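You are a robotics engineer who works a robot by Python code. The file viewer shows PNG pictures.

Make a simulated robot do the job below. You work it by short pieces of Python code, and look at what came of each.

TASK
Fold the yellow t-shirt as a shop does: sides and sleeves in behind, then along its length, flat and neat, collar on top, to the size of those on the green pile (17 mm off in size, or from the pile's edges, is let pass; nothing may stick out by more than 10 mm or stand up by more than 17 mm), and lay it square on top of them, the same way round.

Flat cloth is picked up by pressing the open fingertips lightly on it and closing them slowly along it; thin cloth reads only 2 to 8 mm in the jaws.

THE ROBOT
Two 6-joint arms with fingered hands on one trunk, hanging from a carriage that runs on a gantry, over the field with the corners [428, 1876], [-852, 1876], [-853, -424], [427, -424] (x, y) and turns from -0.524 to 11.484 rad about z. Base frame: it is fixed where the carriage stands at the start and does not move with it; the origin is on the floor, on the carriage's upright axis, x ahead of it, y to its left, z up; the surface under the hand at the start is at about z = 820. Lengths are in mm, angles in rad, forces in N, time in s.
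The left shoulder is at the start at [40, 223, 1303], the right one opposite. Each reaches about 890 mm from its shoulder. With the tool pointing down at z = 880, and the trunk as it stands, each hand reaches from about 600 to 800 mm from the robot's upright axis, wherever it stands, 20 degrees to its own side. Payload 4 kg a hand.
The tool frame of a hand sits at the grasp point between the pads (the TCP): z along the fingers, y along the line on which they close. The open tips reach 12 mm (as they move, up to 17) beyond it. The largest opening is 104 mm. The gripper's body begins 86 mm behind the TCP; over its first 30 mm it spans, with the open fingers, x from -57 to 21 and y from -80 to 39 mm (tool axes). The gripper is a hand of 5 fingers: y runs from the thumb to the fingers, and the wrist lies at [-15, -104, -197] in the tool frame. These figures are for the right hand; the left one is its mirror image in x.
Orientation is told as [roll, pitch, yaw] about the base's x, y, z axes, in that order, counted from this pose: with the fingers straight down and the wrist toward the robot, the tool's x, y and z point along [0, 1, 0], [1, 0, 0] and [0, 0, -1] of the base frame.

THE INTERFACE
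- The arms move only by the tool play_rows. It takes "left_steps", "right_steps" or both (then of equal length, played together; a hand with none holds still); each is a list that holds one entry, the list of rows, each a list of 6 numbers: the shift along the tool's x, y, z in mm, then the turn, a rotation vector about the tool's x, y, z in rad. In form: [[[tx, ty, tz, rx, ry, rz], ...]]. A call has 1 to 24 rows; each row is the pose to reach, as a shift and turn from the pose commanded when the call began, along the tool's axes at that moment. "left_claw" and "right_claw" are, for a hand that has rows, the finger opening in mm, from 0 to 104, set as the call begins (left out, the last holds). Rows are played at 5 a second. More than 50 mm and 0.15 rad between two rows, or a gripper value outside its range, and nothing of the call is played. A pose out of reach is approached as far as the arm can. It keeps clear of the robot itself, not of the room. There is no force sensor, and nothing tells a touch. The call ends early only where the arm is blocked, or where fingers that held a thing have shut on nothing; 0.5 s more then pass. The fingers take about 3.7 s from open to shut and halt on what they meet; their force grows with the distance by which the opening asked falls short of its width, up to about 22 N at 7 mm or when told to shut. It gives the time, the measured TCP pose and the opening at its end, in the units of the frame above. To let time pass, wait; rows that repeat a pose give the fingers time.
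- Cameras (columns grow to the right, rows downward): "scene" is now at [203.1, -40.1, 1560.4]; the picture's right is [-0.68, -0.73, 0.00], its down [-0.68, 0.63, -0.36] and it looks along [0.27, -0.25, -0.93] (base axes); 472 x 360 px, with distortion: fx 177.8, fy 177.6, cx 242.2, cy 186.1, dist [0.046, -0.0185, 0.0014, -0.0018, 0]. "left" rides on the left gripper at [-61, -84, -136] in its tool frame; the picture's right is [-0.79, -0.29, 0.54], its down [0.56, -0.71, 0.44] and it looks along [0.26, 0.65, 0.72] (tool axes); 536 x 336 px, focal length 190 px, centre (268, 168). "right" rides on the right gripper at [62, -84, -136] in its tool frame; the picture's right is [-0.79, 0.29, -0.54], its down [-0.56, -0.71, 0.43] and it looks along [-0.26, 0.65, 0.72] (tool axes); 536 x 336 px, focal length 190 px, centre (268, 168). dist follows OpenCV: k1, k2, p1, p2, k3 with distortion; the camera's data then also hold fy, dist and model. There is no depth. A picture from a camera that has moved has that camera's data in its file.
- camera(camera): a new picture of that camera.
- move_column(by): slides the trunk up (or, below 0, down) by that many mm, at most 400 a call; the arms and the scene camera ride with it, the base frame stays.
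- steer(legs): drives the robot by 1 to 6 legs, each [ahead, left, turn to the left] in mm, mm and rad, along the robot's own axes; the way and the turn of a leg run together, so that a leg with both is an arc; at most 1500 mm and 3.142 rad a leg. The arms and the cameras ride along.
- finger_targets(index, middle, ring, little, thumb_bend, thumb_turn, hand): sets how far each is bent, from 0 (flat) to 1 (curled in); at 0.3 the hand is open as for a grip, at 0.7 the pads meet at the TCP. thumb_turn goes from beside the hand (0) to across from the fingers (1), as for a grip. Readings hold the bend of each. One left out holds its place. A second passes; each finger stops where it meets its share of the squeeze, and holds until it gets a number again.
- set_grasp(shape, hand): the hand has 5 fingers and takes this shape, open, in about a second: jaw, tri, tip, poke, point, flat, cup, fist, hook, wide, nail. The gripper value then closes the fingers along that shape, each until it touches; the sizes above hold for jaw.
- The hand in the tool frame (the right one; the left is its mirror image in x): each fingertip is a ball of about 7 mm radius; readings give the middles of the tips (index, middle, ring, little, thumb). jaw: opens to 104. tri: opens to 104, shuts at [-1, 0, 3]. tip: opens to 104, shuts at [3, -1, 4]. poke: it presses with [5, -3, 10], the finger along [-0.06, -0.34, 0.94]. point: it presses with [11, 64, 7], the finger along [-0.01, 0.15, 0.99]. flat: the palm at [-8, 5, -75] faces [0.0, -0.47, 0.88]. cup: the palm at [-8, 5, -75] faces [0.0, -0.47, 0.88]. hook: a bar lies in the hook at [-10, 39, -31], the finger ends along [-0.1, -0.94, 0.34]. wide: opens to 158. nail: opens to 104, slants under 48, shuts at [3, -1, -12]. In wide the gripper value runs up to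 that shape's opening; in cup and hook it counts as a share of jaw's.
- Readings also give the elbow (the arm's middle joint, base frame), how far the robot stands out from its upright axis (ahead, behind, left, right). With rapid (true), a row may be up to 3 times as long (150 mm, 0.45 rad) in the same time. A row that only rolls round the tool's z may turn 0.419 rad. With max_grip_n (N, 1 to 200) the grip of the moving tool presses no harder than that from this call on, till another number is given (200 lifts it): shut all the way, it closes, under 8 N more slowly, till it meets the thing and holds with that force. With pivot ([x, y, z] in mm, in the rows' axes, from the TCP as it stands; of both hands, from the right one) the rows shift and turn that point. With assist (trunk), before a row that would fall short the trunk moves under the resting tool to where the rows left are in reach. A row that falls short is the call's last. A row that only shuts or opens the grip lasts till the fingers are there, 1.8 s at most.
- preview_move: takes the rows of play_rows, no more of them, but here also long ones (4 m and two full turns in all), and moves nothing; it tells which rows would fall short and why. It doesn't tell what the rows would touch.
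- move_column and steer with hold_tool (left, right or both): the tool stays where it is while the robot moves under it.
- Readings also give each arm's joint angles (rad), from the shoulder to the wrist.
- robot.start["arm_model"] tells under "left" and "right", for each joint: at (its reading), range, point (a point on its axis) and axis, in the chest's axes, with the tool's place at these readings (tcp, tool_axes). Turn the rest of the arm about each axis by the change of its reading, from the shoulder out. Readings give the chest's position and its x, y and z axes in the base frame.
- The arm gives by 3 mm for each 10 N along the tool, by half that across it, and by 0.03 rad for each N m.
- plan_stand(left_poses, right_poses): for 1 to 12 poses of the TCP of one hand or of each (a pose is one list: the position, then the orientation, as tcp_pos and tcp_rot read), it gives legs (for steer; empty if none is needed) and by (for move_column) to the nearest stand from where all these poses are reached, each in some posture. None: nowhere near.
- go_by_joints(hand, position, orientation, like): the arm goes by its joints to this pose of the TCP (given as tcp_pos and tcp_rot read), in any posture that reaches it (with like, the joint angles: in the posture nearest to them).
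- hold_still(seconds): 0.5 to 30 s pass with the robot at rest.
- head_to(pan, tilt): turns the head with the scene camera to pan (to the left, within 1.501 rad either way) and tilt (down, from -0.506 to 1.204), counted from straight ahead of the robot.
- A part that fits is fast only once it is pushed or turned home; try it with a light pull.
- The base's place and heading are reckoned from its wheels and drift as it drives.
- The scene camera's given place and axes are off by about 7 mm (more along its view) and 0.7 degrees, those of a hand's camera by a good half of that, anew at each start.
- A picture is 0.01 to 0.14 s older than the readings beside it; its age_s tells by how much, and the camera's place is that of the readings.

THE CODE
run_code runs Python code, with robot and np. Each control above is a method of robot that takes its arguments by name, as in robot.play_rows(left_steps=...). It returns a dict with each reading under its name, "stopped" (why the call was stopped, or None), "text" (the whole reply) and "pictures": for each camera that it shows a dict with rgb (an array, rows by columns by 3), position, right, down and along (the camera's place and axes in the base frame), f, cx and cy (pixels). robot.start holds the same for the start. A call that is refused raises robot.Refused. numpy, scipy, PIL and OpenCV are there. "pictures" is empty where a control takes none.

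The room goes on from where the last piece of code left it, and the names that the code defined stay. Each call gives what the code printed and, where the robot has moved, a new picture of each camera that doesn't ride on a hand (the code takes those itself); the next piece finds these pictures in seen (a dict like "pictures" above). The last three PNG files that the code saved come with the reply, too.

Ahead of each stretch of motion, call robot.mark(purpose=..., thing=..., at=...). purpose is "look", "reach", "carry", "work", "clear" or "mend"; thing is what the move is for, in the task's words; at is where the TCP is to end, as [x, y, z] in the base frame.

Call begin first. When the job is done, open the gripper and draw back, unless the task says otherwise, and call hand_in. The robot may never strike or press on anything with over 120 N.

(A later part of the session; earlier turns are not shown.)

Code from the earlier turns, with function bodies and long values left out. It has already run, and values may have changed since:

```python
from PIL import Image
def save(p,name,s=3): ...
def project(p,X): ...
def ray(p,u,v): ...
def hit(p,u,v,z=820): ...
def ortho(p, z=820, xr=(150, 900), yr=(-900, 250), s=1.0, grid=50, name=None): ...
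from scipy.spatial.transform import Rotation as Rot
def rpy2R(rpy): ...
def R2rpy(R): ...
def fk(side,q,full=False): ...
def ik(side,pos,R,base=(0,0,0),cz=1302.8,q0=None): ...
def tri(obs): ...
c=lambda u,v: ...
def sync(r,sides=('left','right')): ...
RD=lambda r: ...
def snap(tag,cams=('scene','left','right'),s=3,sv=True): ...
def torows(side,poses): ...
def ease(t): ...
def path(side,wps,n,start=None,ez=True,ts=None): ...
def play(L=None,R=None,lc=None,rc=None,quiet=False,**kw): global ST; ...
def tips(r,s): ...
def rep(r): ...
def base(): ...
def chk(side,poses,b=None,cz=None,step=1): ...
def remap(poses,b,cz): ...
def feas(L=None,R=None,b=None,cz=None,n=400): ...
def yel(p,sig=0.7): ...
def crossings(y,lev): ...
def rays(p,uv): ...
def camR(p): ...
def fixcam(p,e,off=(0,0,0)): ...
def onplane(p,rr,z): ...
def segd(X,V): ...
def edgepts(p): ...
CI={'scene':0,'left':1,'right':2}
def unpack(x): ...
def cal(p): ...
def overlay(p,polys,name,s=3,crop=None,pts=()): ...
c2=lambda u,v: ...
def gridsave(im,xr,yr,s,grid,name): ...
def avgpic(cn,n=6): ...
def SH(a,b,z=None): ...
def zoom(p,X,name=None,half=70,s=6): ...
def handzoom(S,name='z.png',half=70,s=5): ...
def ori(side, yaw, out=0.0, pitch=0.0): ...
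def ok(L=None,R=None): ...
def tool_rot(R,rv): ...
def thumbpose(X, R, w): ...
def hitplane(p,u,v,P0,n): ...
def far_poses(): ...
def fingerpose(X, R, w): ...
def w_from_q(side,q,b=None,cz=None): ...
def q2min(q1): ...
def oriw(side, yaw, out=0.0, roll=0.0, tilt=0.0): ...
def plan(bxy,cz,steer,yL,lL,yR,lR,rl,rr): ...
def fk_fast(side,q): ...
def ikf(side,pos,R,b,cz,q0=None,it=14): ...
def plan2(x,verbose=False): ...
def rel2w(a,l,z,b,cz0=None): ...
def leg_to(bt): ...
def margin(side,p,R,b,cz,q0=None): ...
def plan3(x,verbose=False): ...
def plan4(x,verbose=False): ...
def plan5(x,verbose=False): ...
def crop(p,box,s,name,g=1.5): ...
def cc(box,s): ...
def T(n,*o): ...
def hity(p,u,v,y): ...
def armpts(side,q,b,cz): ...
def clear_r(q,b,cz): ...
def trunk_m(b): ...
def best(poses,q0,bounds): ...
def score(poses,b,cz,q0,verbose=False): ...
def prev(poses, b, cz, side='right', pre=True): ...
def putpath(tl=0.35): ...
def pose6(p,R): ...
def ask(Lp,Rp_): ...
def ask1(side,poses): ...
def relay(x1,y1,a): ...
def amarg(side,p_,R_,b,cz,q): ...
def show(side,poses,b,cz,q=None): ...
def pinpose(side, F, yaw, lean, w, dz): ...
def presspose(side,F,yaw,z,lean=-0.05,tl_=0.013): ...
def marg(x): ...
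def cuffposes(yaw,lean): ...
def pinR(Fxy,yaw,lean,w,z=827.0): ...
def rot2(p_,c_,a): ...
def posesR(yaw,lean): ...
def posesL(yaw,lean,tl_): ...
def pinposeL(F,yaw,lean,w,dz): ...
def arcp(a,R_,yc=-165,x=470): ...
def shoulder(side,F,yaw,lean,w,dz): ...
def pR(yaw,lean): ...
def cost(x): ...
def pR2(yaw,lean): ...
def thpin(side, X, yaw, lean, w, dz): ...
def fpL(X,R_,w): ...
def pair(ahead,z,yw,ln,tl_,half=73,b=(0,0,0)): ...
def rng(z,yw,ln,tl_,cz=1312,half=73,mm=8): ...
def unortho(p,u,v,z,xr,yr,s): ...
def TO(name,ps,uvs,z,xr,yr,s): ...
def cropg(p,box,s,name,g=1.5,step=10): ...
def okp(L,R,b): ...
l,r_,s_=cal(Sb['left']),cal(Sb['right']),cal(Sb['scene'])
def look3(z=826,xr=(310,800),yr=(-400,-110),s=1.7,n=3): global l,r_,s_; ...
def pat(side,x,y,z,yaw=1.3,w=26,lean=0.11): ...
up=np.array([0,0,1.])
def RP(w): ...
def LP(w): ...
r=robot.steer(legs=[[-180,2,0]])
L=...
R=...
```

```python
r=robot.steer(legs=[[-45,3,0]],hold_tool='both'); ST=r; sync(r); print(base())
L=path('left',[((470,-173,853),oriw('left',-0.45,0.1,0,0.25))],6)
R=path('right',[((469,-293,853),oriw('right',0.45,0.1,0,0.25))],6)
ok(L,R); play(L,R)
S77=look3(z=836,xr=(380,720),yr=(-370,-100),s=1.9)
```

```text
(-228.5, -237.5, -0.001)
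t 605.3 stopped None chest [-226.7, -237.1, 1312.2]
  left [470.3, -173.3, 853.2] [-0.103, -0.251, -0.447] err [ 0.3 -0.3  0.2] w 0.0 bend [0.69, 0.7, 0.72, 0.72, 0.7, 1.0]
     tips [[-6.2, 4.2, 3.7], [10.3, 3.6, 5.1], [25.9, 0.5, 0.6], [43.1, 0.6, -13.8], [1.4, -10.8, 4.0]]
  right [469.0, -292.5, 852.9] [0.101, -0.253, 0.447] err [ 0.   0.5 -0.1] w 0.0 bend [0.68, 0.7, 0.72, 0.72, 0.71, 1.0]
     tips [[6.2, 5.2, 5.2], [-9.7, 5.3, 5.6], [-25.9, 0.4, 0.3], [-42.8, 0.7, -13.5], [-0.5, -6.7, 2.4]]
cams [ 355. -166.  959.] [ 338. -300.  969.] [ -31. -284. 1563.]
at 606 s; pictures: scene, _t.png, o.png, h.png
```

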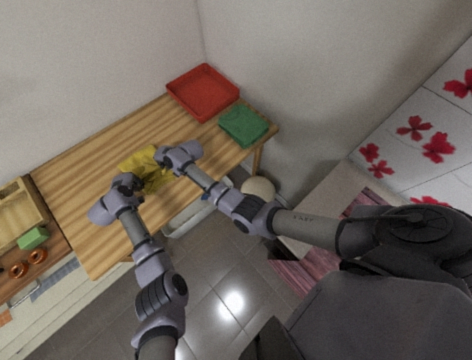

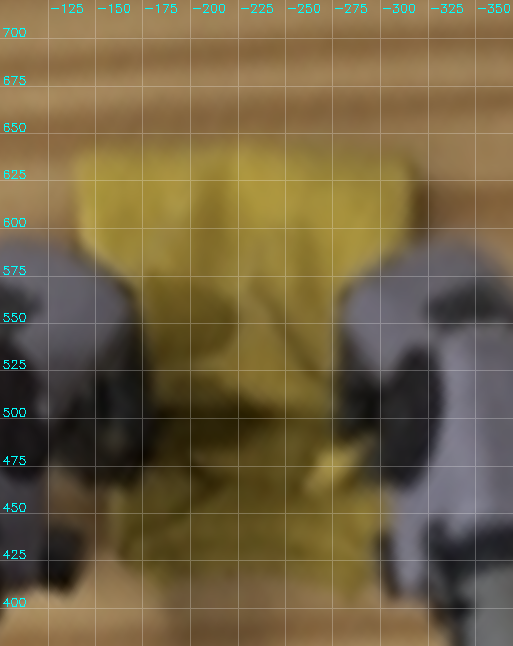

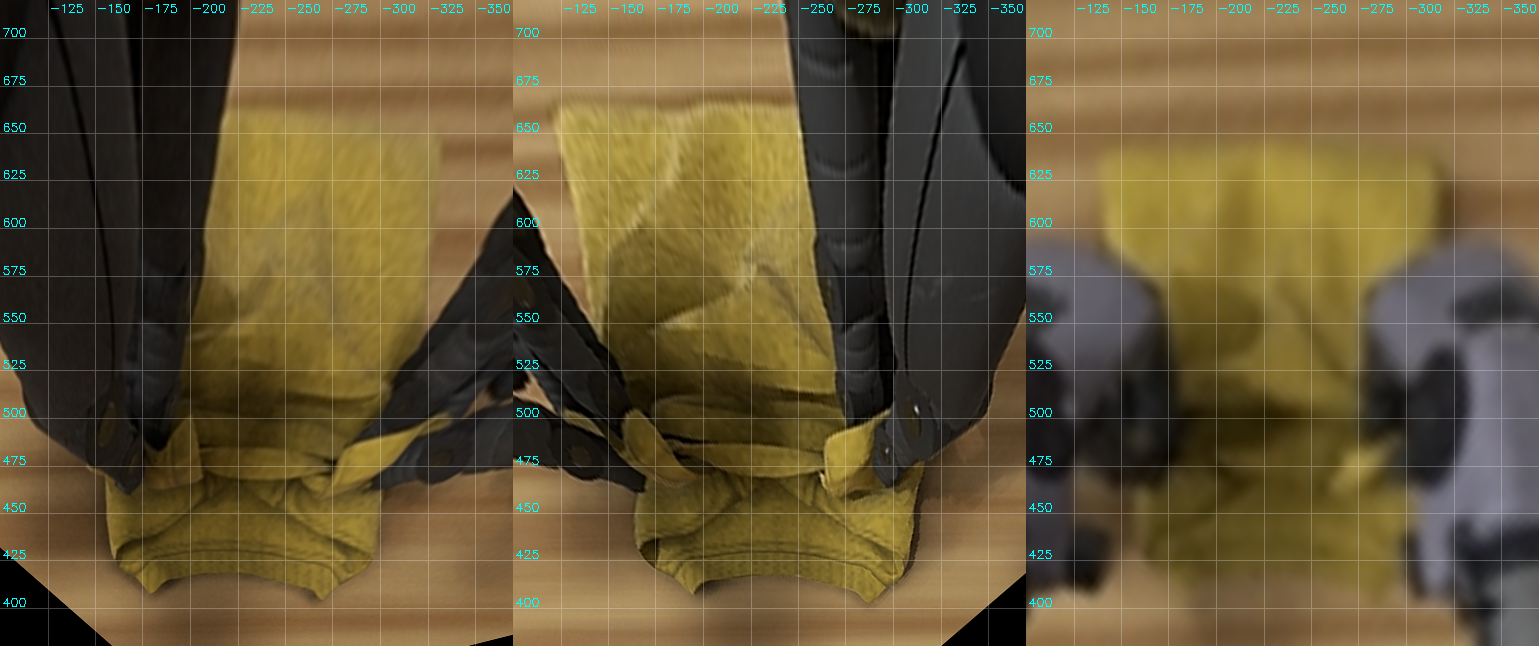

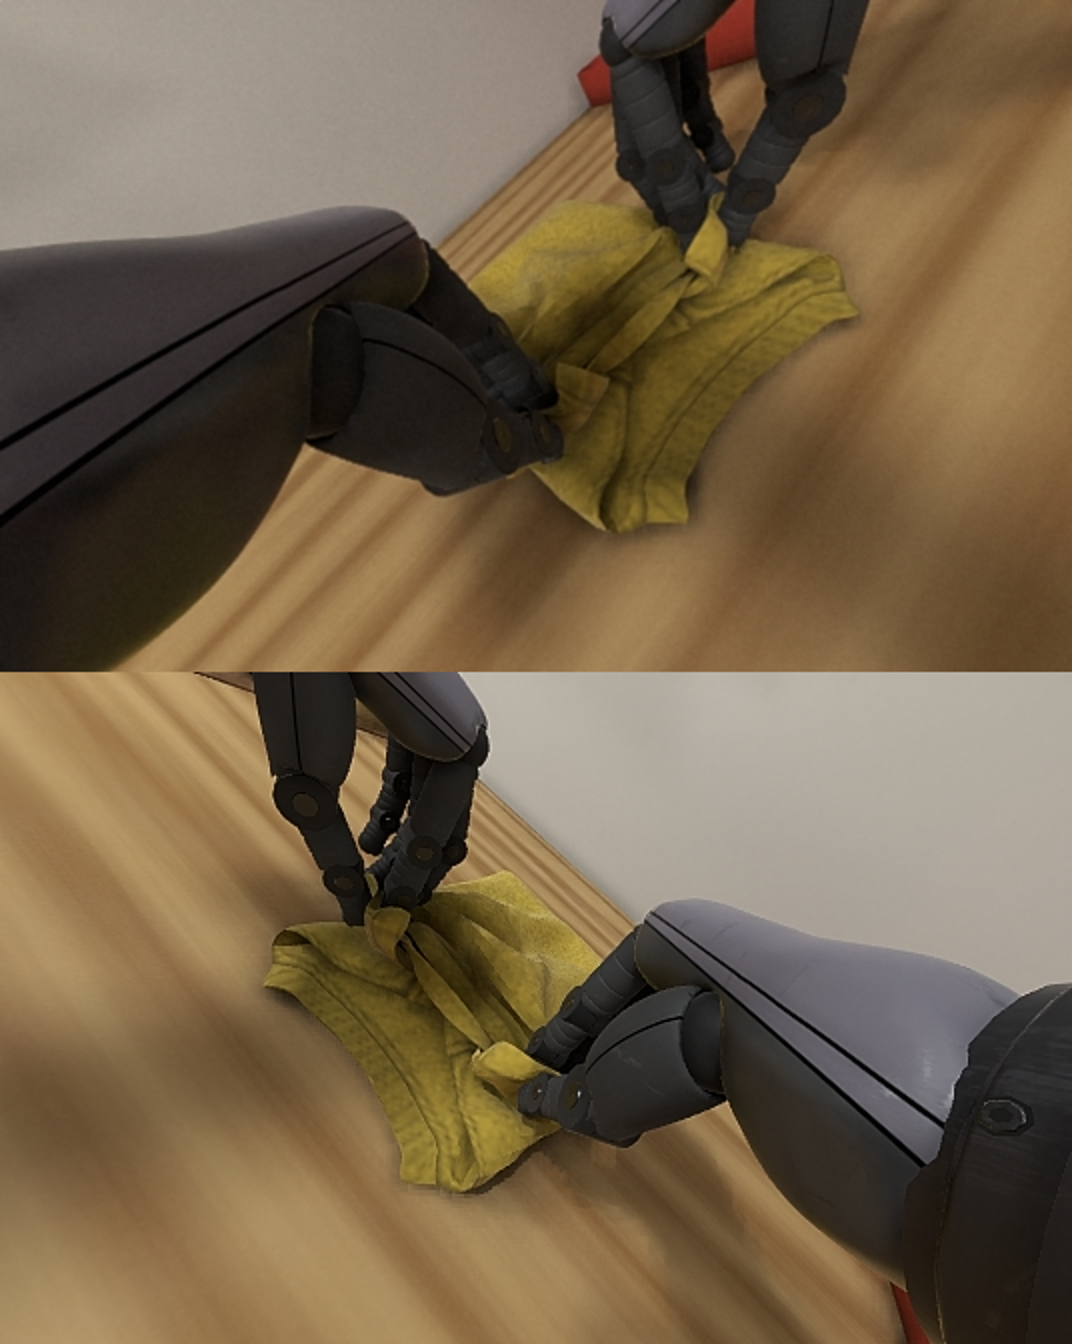

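```python
def sweep(side,F0,yaw):
    rows=[]
    for k in range(1,8):   # opening, fingers stay
        w=min(5.3*k,32); t=0.25*(1-k/7)+0.0*k/7
        rows.append(fingerpose(np.array(F0)+[-0.8*k,0,-0.45*k],oriw(side,yaw,0.1,0,t),w-6*(1-k/7)))
    R_=oriw(side,yaw,0.13,0,-0.04)
    p1=fingerpose(np.array(F0)+[-22,0,-4.5],R_,32); p2=fingerpose(np.array(F0)+[-40,0,-5.5],R_,32); p3=fingerpose(np.array(F0)+[-40,0,30],R_,32)
    rows+=path(side,[p1,p2],7,start=rows[-1])
    rows+=path(side,[p3],5,start=rows[-1])
    return rows
FL=tips(ST,'left')[:2].mean(0); FR=tips(ST,'right')[:2].mean(0); print(FL,FR)
L=sweep('left',FL,-0.45); R=sweep('right',FR,0.45)
print(np.round([x[0] for x in L])); print(feas(L,R))
```

```text
[ 475.4199532  -173.99467987  849.72494617] [ 475.35320008 -290.78151536  848.84184041]
[[ 468. -170.  852.]
 [ 464. -169.  851.]
 [ 461. -168.  850.]
 [ 457. -166.  850.]
 [ 454. -165.  850.]
 [ 450. -164.  850.]
 [ 449. -164.  851.]
 [ 446. -163.  851.]
 [ 441. -163.  850.]
 [ 435. -163.  850.]
 [ 429. -163.  850.]
 [ 423. -163.  850.]
 [ 418. -163.  849.]
 [ 415. -163.  849.]
 [ 415. -163.  854.]
 [ 415. -163.  862.]
 [ 415. -163.  871.]
 [ 415. -163.  880.]
 [ 415. -163.  885.]]
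every row is in reach
at 607 s; pictures: scene
```

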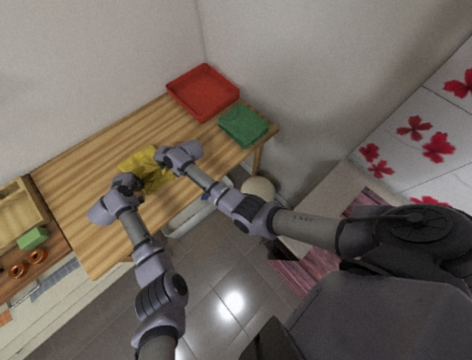

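```python
robot.mark(purpose='work',thing='hem of the yellow t-shirt: let go and smooth',at=[415,-163,885])
play(L[:7],R[:7],lc=32,rc=32)
Sa={c:avgpic(c,3) for c in ('left','right')}
Image.fromarray(np.vstack([Sa['left']['rgb'],Sa['right']['rgb']])).resize((1072,1344),Image.BICUBIC).save('h.png')
```

```text
t 608.7 stopped None chest [-226.7, -237.2, 1312.2]
  left [448.9, -163.9, 850.9] [-0.098, -0.002, -0.452] err [-0.1 -0.4  0.3] w 32.8 bend [0.58, 0.57, 0.58, 0.58, 0.58, 1.0]
     tips [[-7.3, 23.8, 4.4], [10.1, 23.2, 3.6], [27.2, 23.7, 0.2], [47.8, 24.7, -12.3], [0.3, -24.7, 2.2]]
  right [449.2, -301.8, 849.9] [0.098, 0.004, 0.454] err [ 0.3 -0.5  0.2] w 33.1 bend [0.58, 0.57, 0.58, 0.58, 0.57, 1.0]
     tips [[7.3, 23.4, 4.7], [-10.8, 22.8, 4.2], [-28.2, 22.5, 0.0], [-47.8, 24.2, -12.7], [0.5, -24.1, 2.6]]
at 609 s; pictures: scene, h.png
```

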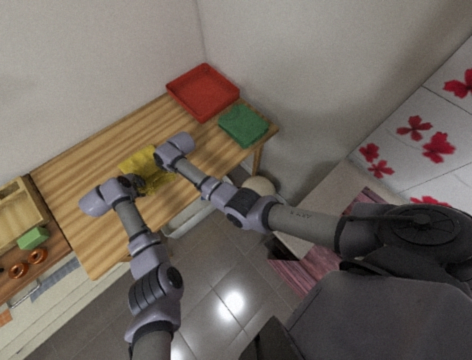

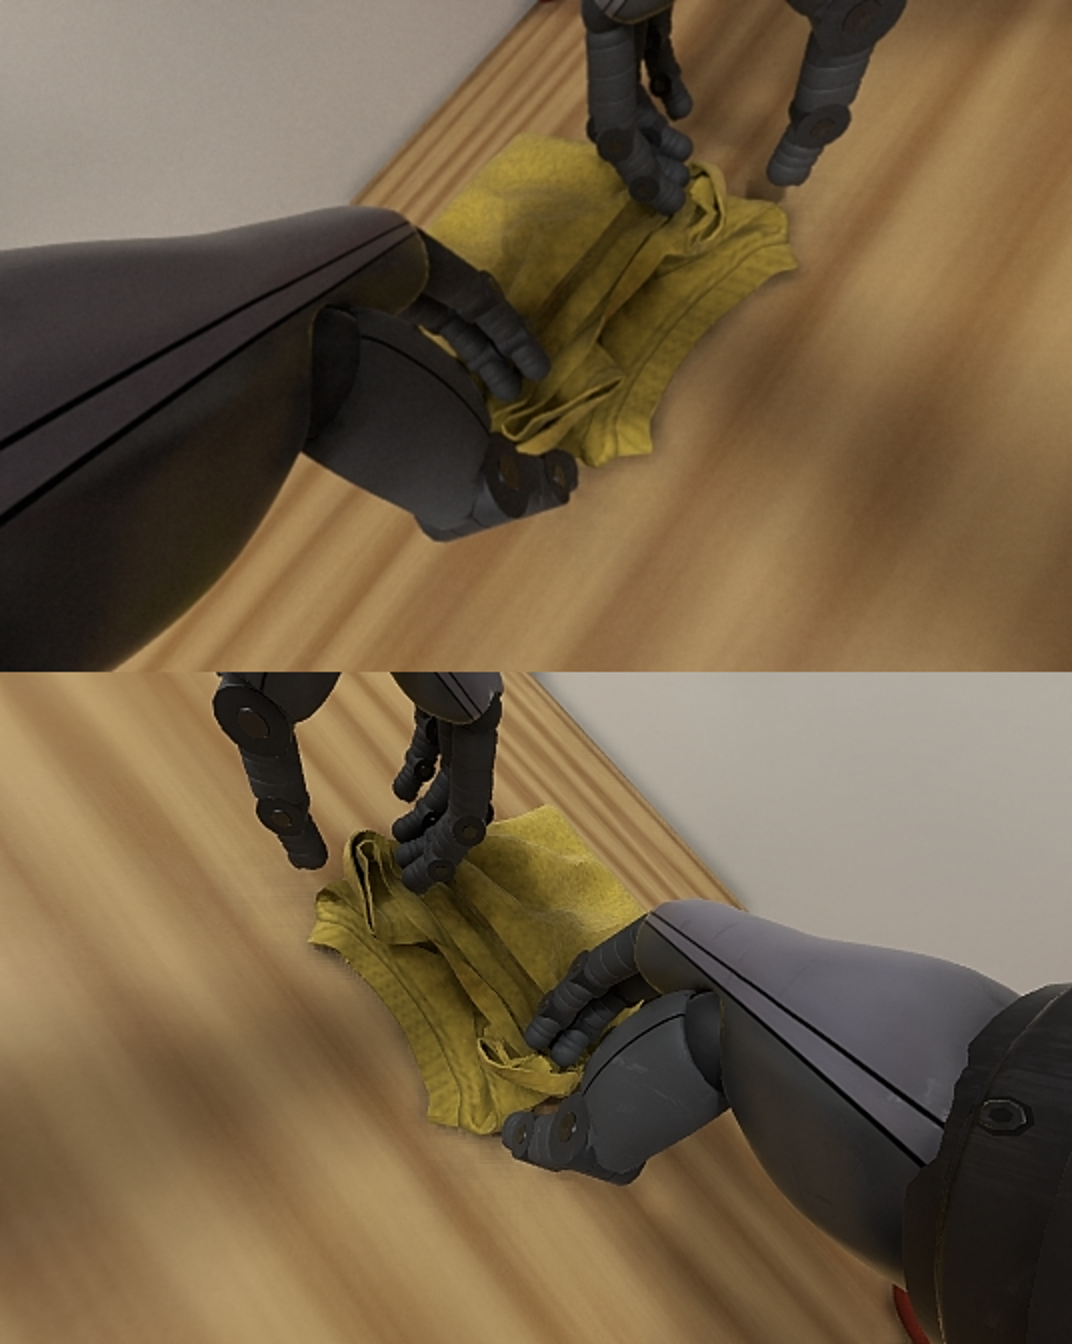

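```python
ok(L[7:],R[7:]); play(L[7:],R[7:])
S78=look3(z=836,xr=(370,700),yr=(-370,-100),s=1.9)
```

```text
t 611.6 stopped None chest [-226.8, -237.1, 1312.2]
  left [414.5, -163.6, 884.4] [-0.131, 0.037, -0.452] err [-0.3 -0.1 -0.2] w 32.8 bend [0.58, 0.57, 0.58, 0.58, 0.58, 1.0]
     tips [[-7.3, 23.8, 4.4], [10.1, 23.2, 3.6], [27.2, 23.7, 0.2], [47.8, 24.7, -12.3], [0.3, -24.7, 2.2]]
  right [414.7, -301.0, 883.6] [0.129, 0.04, 0.454] err [-0.1  0.3 -0.1] w 32.8 bend [0.58, 0.58, 0.58, 0.58, 0.57, 1.0]
     tips [[7.3, 23.4, 4.7], [-10.8, 22.8, 4.2], [-28.2, 22.5, 0.0], [-47.8, 24.2, -12.7], [0.5, -24.1, 2.6]]
cams [ 332. -167. 1017.] [ 320. -296. 1031.] [ -32. -284. 1563.]
at 612 s; pictures: scene, _t.png, o.png, h.png
```

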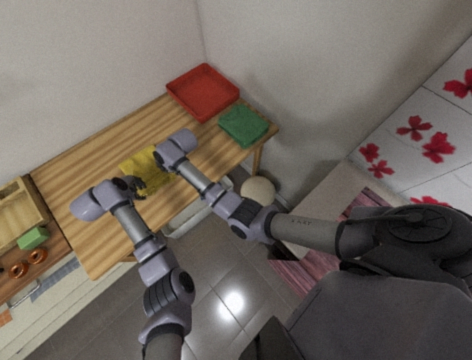

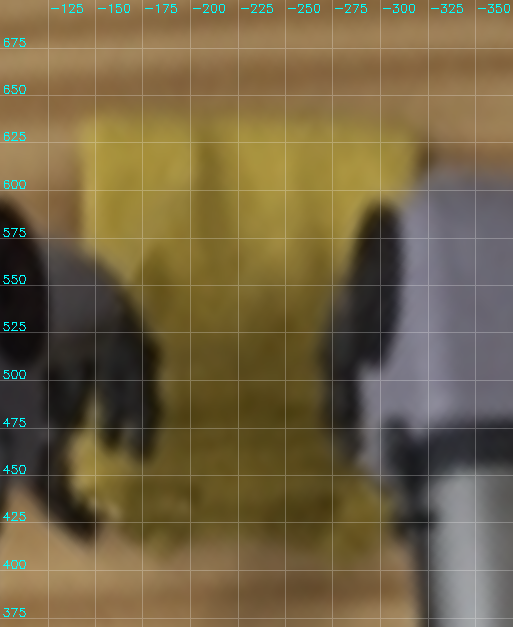

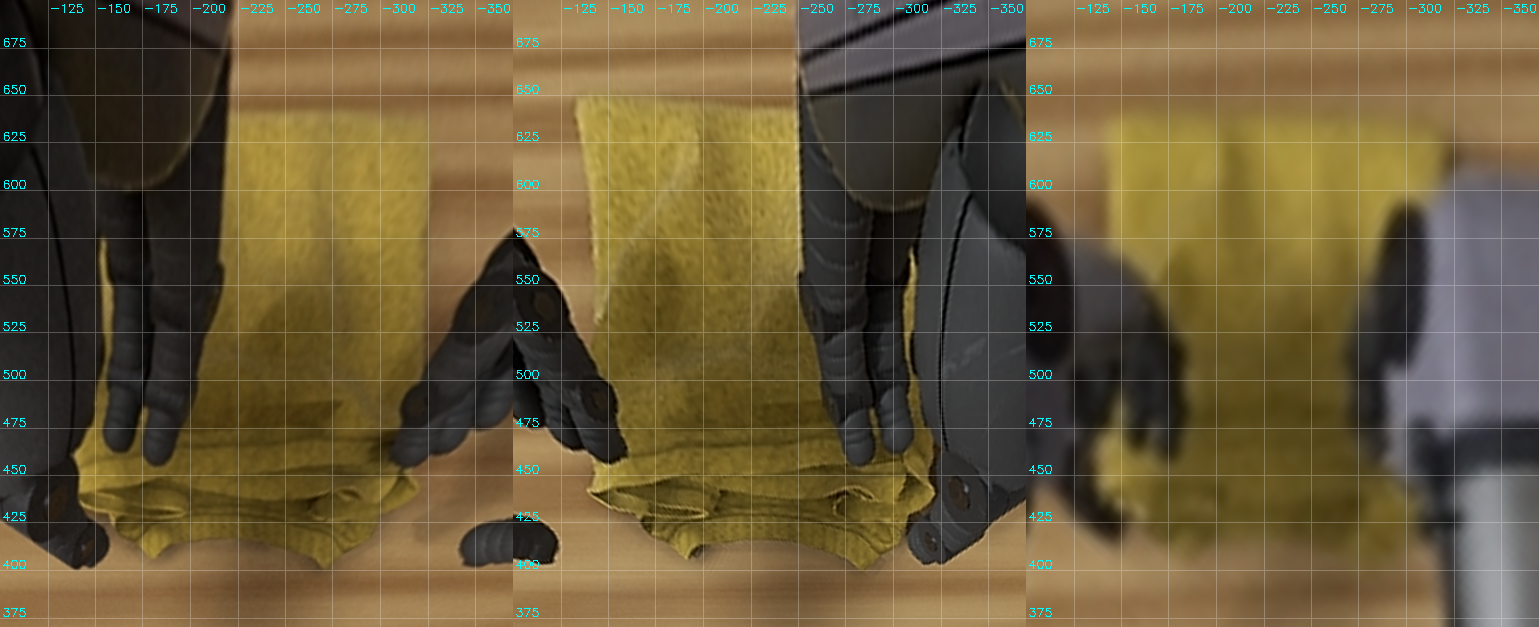

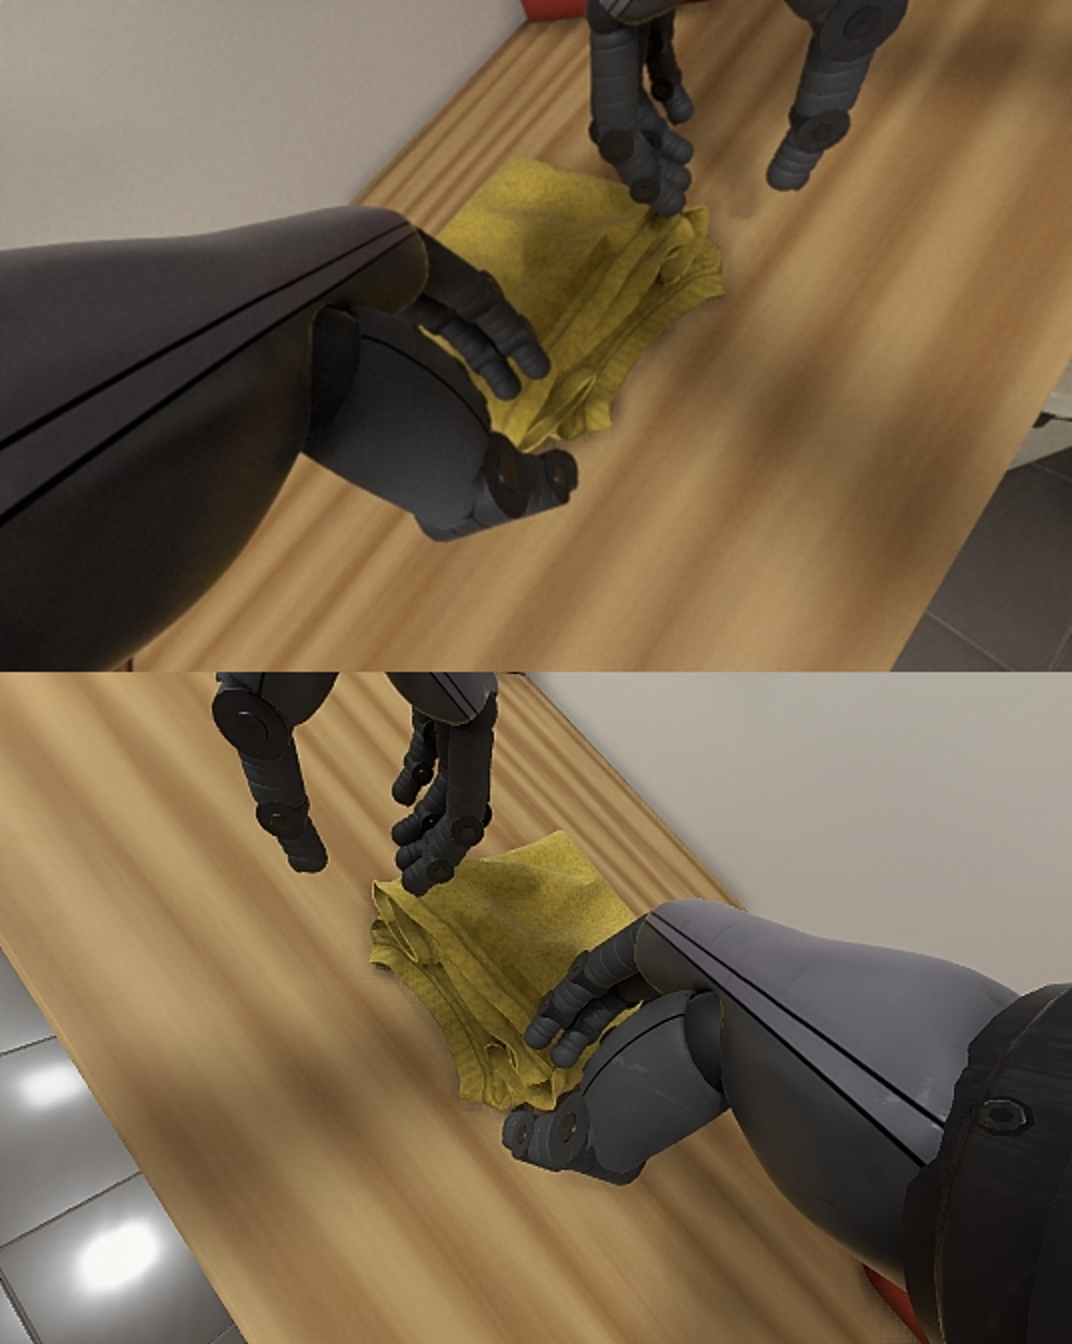

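```python
pl=pat('left',447,-186,832,yaw=0.45,w=32,lean=0.12); pr=pat('right',447,-279,832,yaw=0.45,w=32,lean=0.12)
L=path('left',[(pl[0]+26*up,pl[1]),pl],7)+[pl]; R=path('right',[(pr[0]+26*up,pr[1]),pr],7)+[pr]
eL=(np.array([378,-125,905.]),oriw('left',-1.25,0.11,0,0)); eR=(np.array([378,-340,905.]),oriw('right',1.25,0.11,0,0))
L+=path('left',[(pl[0]+28*up,pl[1]),eL],12,start=pl); R+=path('right',[(pr[0]+28*up,pr[1]),eR],12,start=pr)
ok(L,R)
robot.mark(purpose='work',thing='hem of the yellow t-shirt: pat flat',at=list(map(float,pl[0])))
play(L,R,quiet=True)
robot.mark(purpose='work',thing='sides of the yellow t-shirt: pat flat',at=[530,-140,836])
r=robot.steer(legs=[leg_to((-45,-232,0))]); ST=r; sync(r); rep(r); print(base())
S79=look3(z=836,xr=(370,700),yr=(-370,-100),s=1.9,n=6)
```

```text
t 617.8 stopped None chest [-42.0, -231.1, 1312.2]
  left [562.3, -117.6, 905.3] [-0.11, -0.002, -1.248] err [0. 0. 0.] w 32.8 bend [0.58, 0.57, 0.58, 0.58, 0.58, 1.0]
     tips [[-7.3, 23.8, 4.4], [10.1, 23.2, 3.6], [27.2, 23.7, 0.2], [47.8, 24.7, -12.3], [0.3, -24.7, 2.2]]
  right [563.3, -332.7, 905.3] [0.106, -0.002, 1.25] err [0. 0. 0.] w 33.1 bend [0.58, 0.58, 0.58, 0.58, 0.57, 1.0]
     tips [[7.3, 23.4, 4.7], [-10.8, 22.8, 4.2], [-28.2, 22.5, 0.0], [-47.8, 24.2, -12.7], [0.5, -24.1, 2.6]]
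(-44.4, -227.2, 0.002)
cams [ 498.  -57. 1034.] [ 489. -402. 1048.] [ 153. -278. 1563.]
at 618 s; pictures: scene, _t.png, o.png, h.png
```

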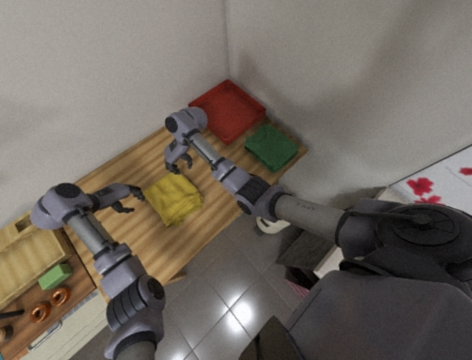

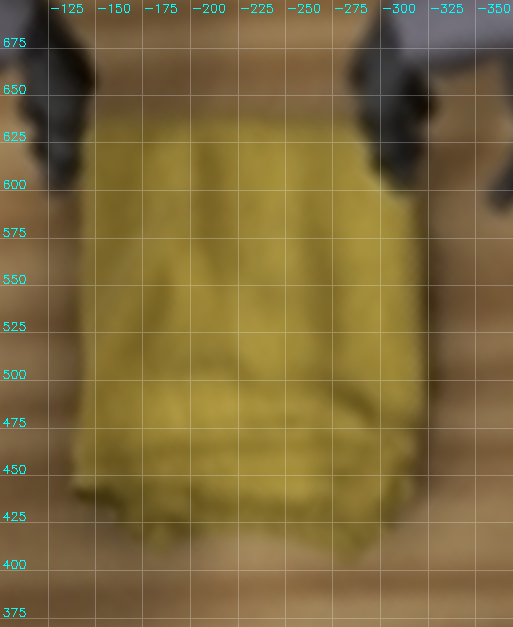

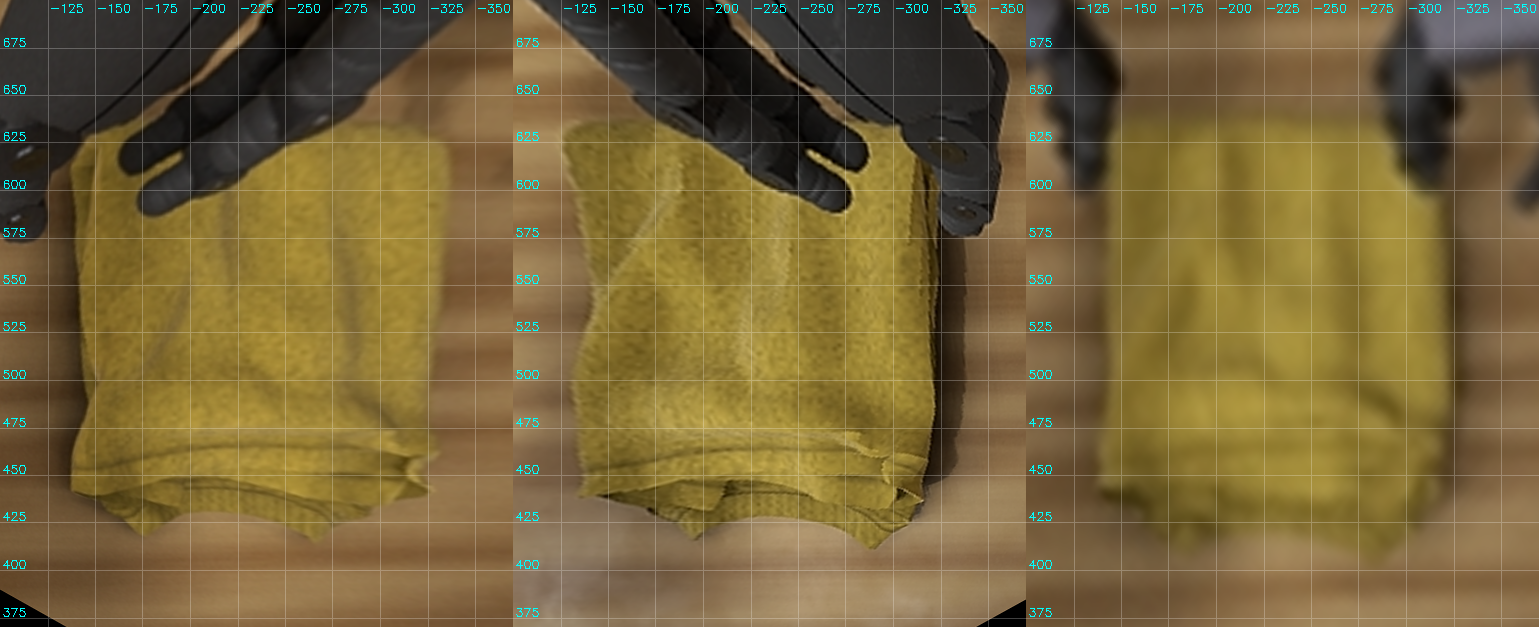

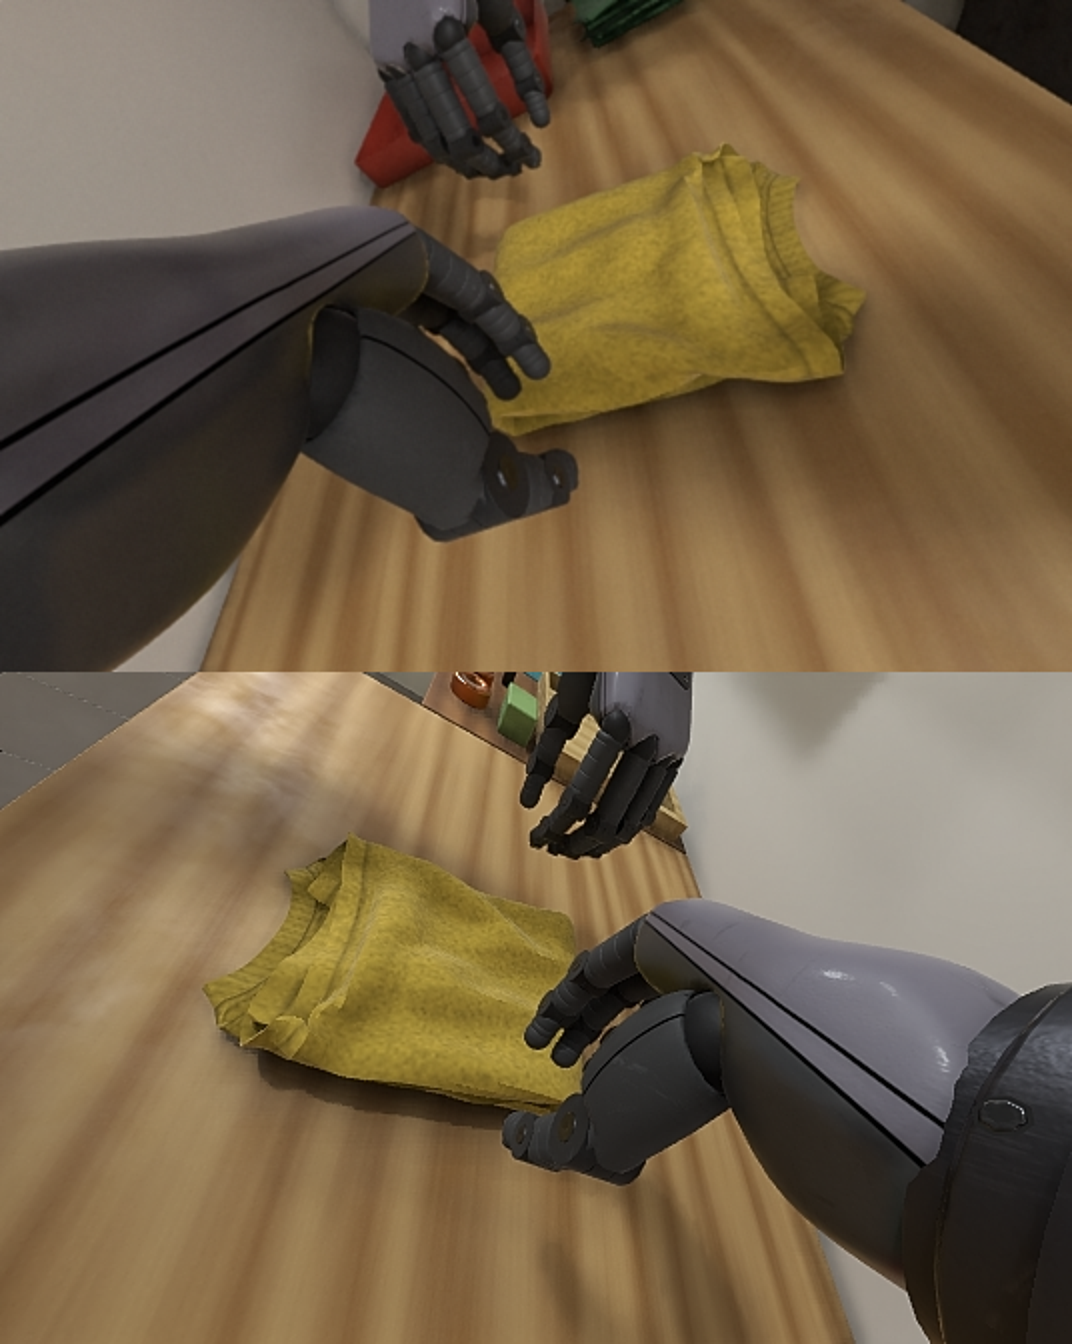

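```python
rep(ST)
```

```text
t 617.8 stopped None chest [-42.0, -231.1, 1312.2]
  left [562.3, -117.6, 905.3] [-0.11, -0.002, -1.248] err [0. 0. 0.] w 32.8 bend [0.58, 0.57, 0.58, 0.58, 0.58, 1.0]
     tips [[-7.3, 23.8, 4.4], [10.1, 23.2, 3.6], [27.2, 23.7, 0.2], [47.8, 24.7, -12.3], [0.3, -24.7, 2.2]]
  right [563.3, -332.7, 905.3] [0.106, -0.002, 1.25] err [0. 0. 0.] w 33.1 bend [0.58, 0.58, 0.58, 0.58, 0.57, 1.0]
     tips [[7.3, 23.4, 4.7], [-10.8, 22.8, 4.2], [-28.2, 22.5, 0.0], [-47.8, 24.2, -12.7], [0.5, -24.1, 2.6]]
at 618 s; pictures: none, as the robot has not moved
```

```python
S80=look3(z=838,xr=(370,700),yr=(-370,-100),s=2.0,n=3)
Image.fromarray(S80['scene']['rgb']).resize((1416,1080),Image.BICUBIC).save('s.png')
```

```text
cams [ 498.  -57. 1034.] [ 489. -402. 1048.] [ 153. -278. 1563.]
at 618 s; pictures: o.png, h.png, s.png
```

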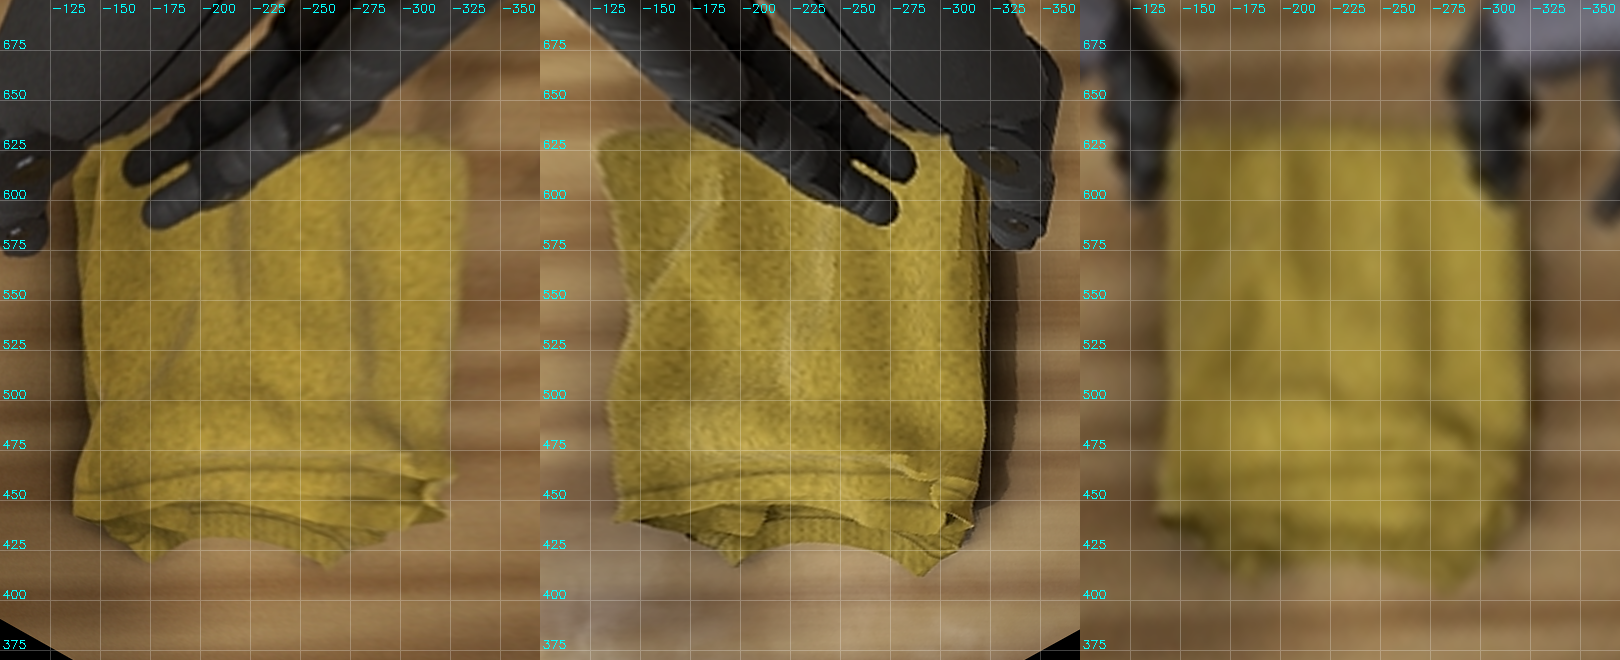

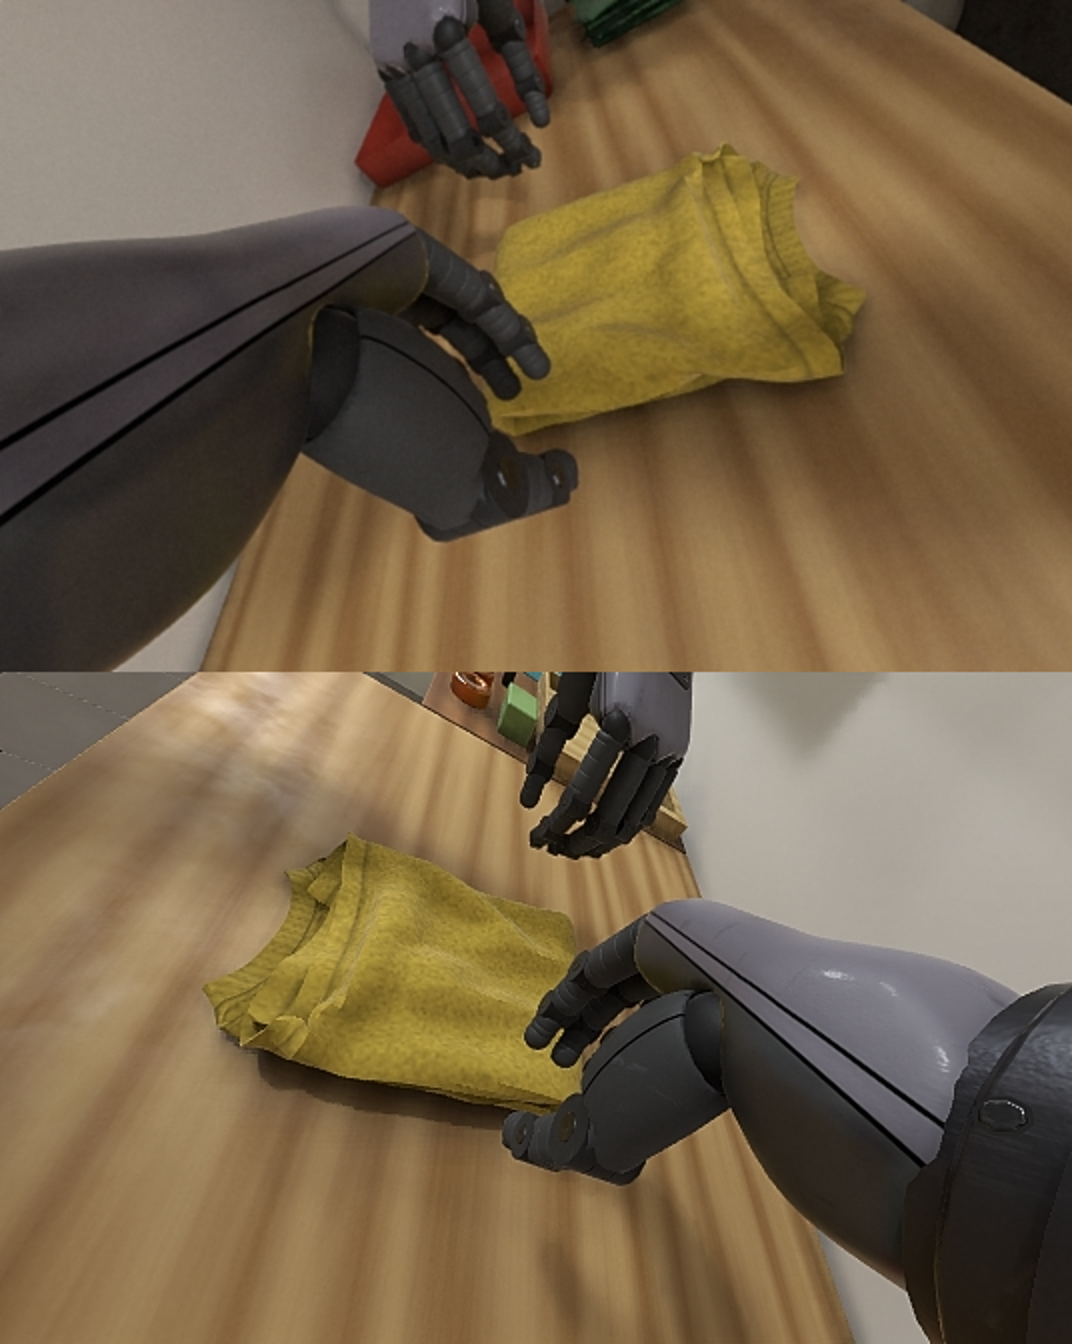

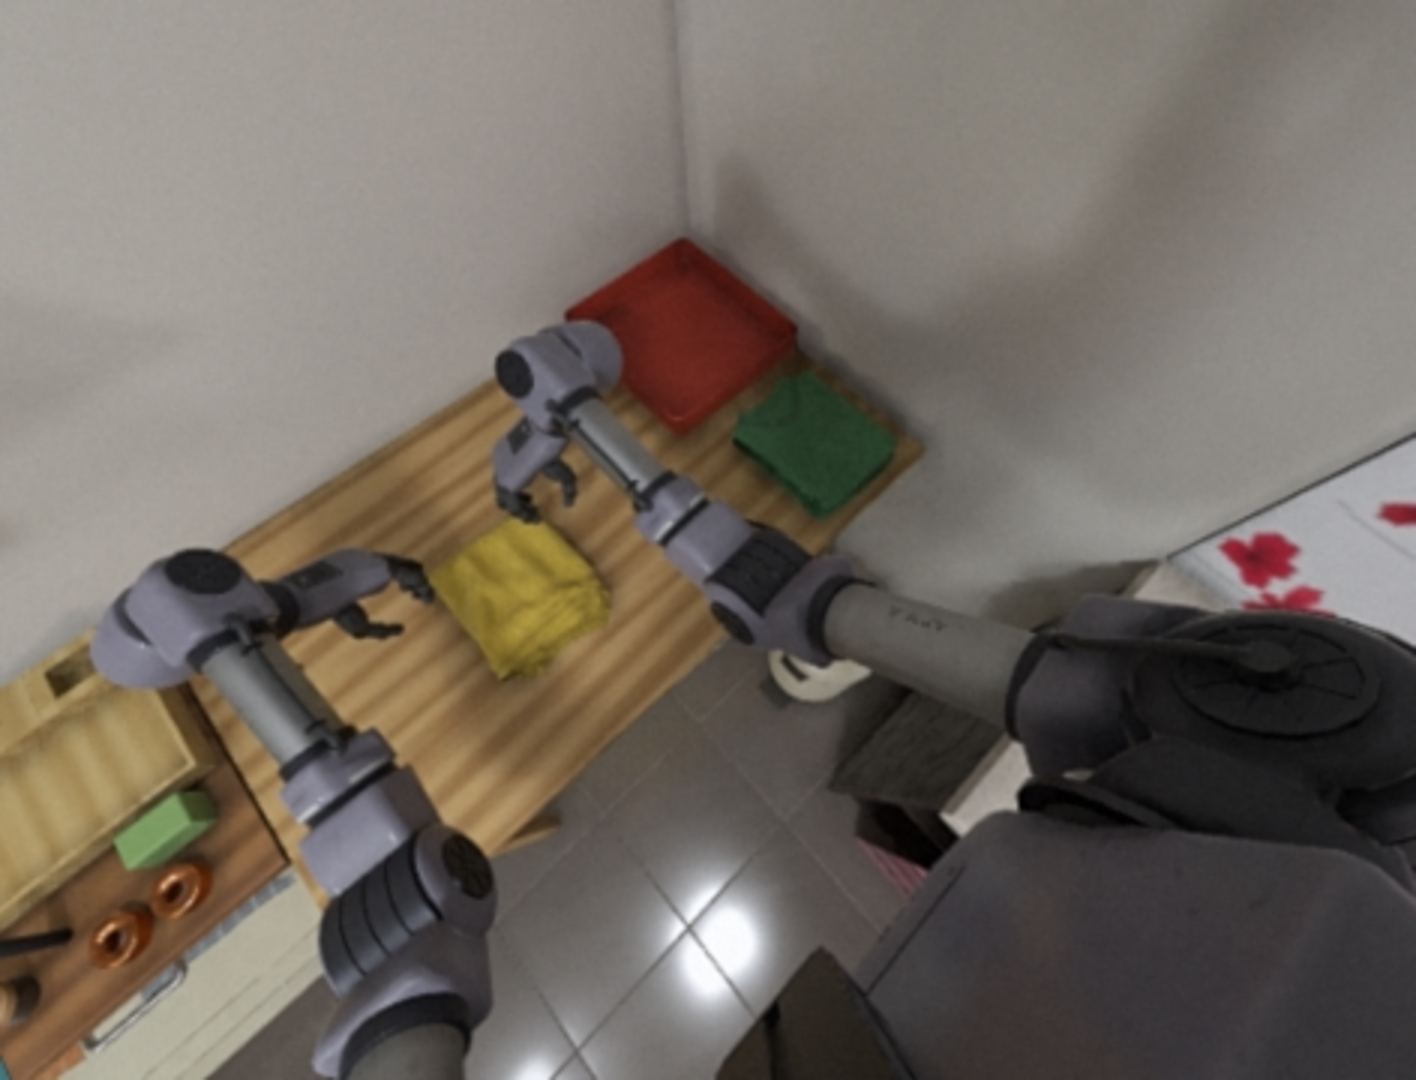

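```python
robot.mark(purpose='work',thing='yellow t-shirt side creases',at=[530,-335,835])
def two(xl,yl,xr,yr,z,yaw=1.35,w=32,lean=0.11): return pat('left',xl,yl,z,yaw,w,lean),pat('right',xr,yr,z,yaw,w,lean)
A=two(530,-153,530,-310,868); B=two(530,-153,530,-310,832.5); C=two(530,-153,530,-310,866)
D=two(584,-152,584,-311,866); E=two(584,-152,584,-311,832.5); F=two(584,-152,584,-311,880)
L=path('left',[A[0],B[0]],9); R=path('right',[A[1],B[1]],9)
L+=[B[0]]; R+=[B[1]]
L+=path('left',[C[0],D[0],E[0]],11,start=B[0]); R+=path('right',[C[1],D[1],E[1]],11,start=B[1])
print(feas(L,R))
L2=path('left',[F[0]],5,start=E[0]); R2=path('right',[F[1]],5,start=E[1])
print(B[0][0],B[1][0],E[0][0],E[1][0])
```

```text
every row is in reach
[ 515.68137003 -132.43666704  837.87179423] [ 515.68137003 -330.56333296  837.87179423] [ 569.68137003 -131.43666704  837.87179423] [ 569.68137003 -331.56333296  837.87179423]
at 618 s; pictures: scene
```

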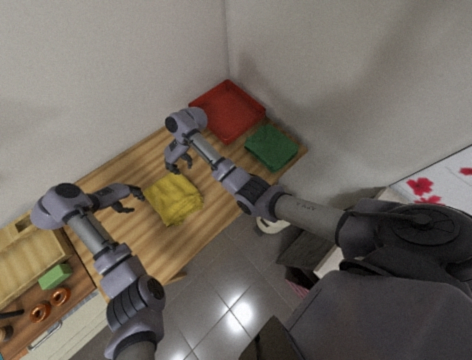

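```python
play(L,R,quiet=True)
L2=[E[0]]+path('left',[F[0]],5,start=E[0]); R2=[E[1]]+path('right',[F[1]],5,start=E[1])
ok(L2,R2); play(L2,R2)
S81=look3(z=836,xr=(370,700),yr=(-370,-100),s=2.0,n=3)
```

```text
t 624.2 stopped None chest [-41.6, -231.1, 1312.2]
  left [570.4, -131.6, 885.6] [-0.107, 0.002, -1.349] err [ 0.7 -0.2  0.2] w 32.0 bend [0.57, 0.57, 0.58, 0.58, 0.57, 1.0]
     tips [[-7.3, 23.8, 4.4], [10.2, 23.8, 4.0], [27.2, 23.7, 0.2], [47.8, 24.7, -12.3], [0.3, -24.7, 2.2]]
  right [570.1, -331.7, 884.9] [0.112, -0.002, 1.347] err [ 0.4 -0.1 -0.5] w 33.9 bend [0.58, 0.58, 0.58, 0.58, 0.57, 1.0]
     tips [[7.3, 23.4, 4.7], [-10.8, 22.8, 4.2], [-28.2, 24.3, -0.1], [-47.8, 24.2, -12.7], [0.5, -24.1, 2.6]]
Traceback (most recent call last):
  File "code314", line 4, in <module>
    S81=look3(z=836,xr=(370,700),yr=(-370,-100),s=2.0,n=3)
  File "code275", line 7, in look3
    l,r_,s_=cal(S['left']),cal(S['right']),cal(S['scene'])
            ~~~^^^^^^^^^^^
  File "code16", line 2, in cal
    def cal(p): return fixcam(p,E[CI[p['cam']]])
                       ~~~~~~^^^^^^^^^^^^^^^^^^^
  File "code15", line 14, in fixcam
    M=camR(p); q=dict(p); q['position']=np.asarray(p['position'])+M@e[:3]+np.asarray(off)
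                                                                  ~^~~~~~
ValueError: setting an array element with a sequence. The requested array has an inhomogeneous shape after 2 dimensions. The detected shape was (2, 3) + inhomogeneous part.
at 624 s; pictures: scene
```

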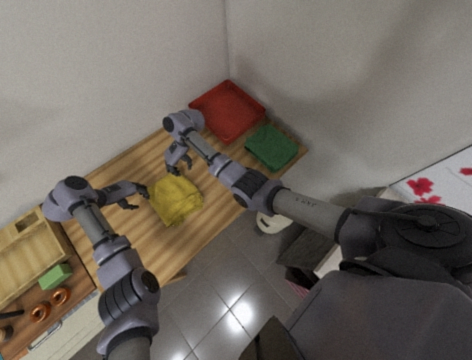

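```python
print(CI)
import types
users={}
for n_,f in list(globals().items()):
    if isinstance(f,types.FunctionType):
        def names(c):
            s=set(c.co_names)
            for k in c.co_consts:
                if isinstance(k,types.CodeType): s|=names(k)
            return s
        u=names(f.__code__)&{'A','B','C','D','E','F','L','R','L2','R2','f','two'}
        if u: users[n_]=u
print(users)
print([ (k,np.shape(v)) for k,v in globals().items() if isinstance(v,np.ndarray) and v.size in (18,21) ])
```

```text
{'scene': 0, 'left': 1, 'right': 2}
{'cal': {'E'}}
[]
at 624 s; pictures: none, as the robot has not moved
```

```python
ECAL=np.zeros((3,6))
for c,q in (('left',l),('right',r_),('scene',s_)):
    p=S80[c]; M=camR(p)
    ECAL[CI[c],:3]=np.linalg.solve(M,np.asarray(q['position'])-np.asarray(p['position']))
    ECAL[CI[c],3:]=Rot.from_matrix(np.linalg.solve(M,camR(q))).as_rotvec()
print(np.round(ECAL,4))
def cal(p): return fixcam(p,ECAL[CI[p['cam']]])
S81=look3(z=836,xr=(370,700),yr=(-370,-100),s=2.0,n=3)
```

```text
[[10.3859  3.7491  6.1408  0.007   0.0052  0.0046]
 [ 0.1942  2.9188 13.4102 -0.0018  0.0074  0.0048]
 [-2.6185  1.2587 -4.3057 -0.0083  0.0059 -0.0034]]
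cams [ 512.  -65. 1015.] [ 503. -407. 1028.] [ 154. -278. 1563.]
at 624 s; pictures: _t.png, o.png, h.png
```

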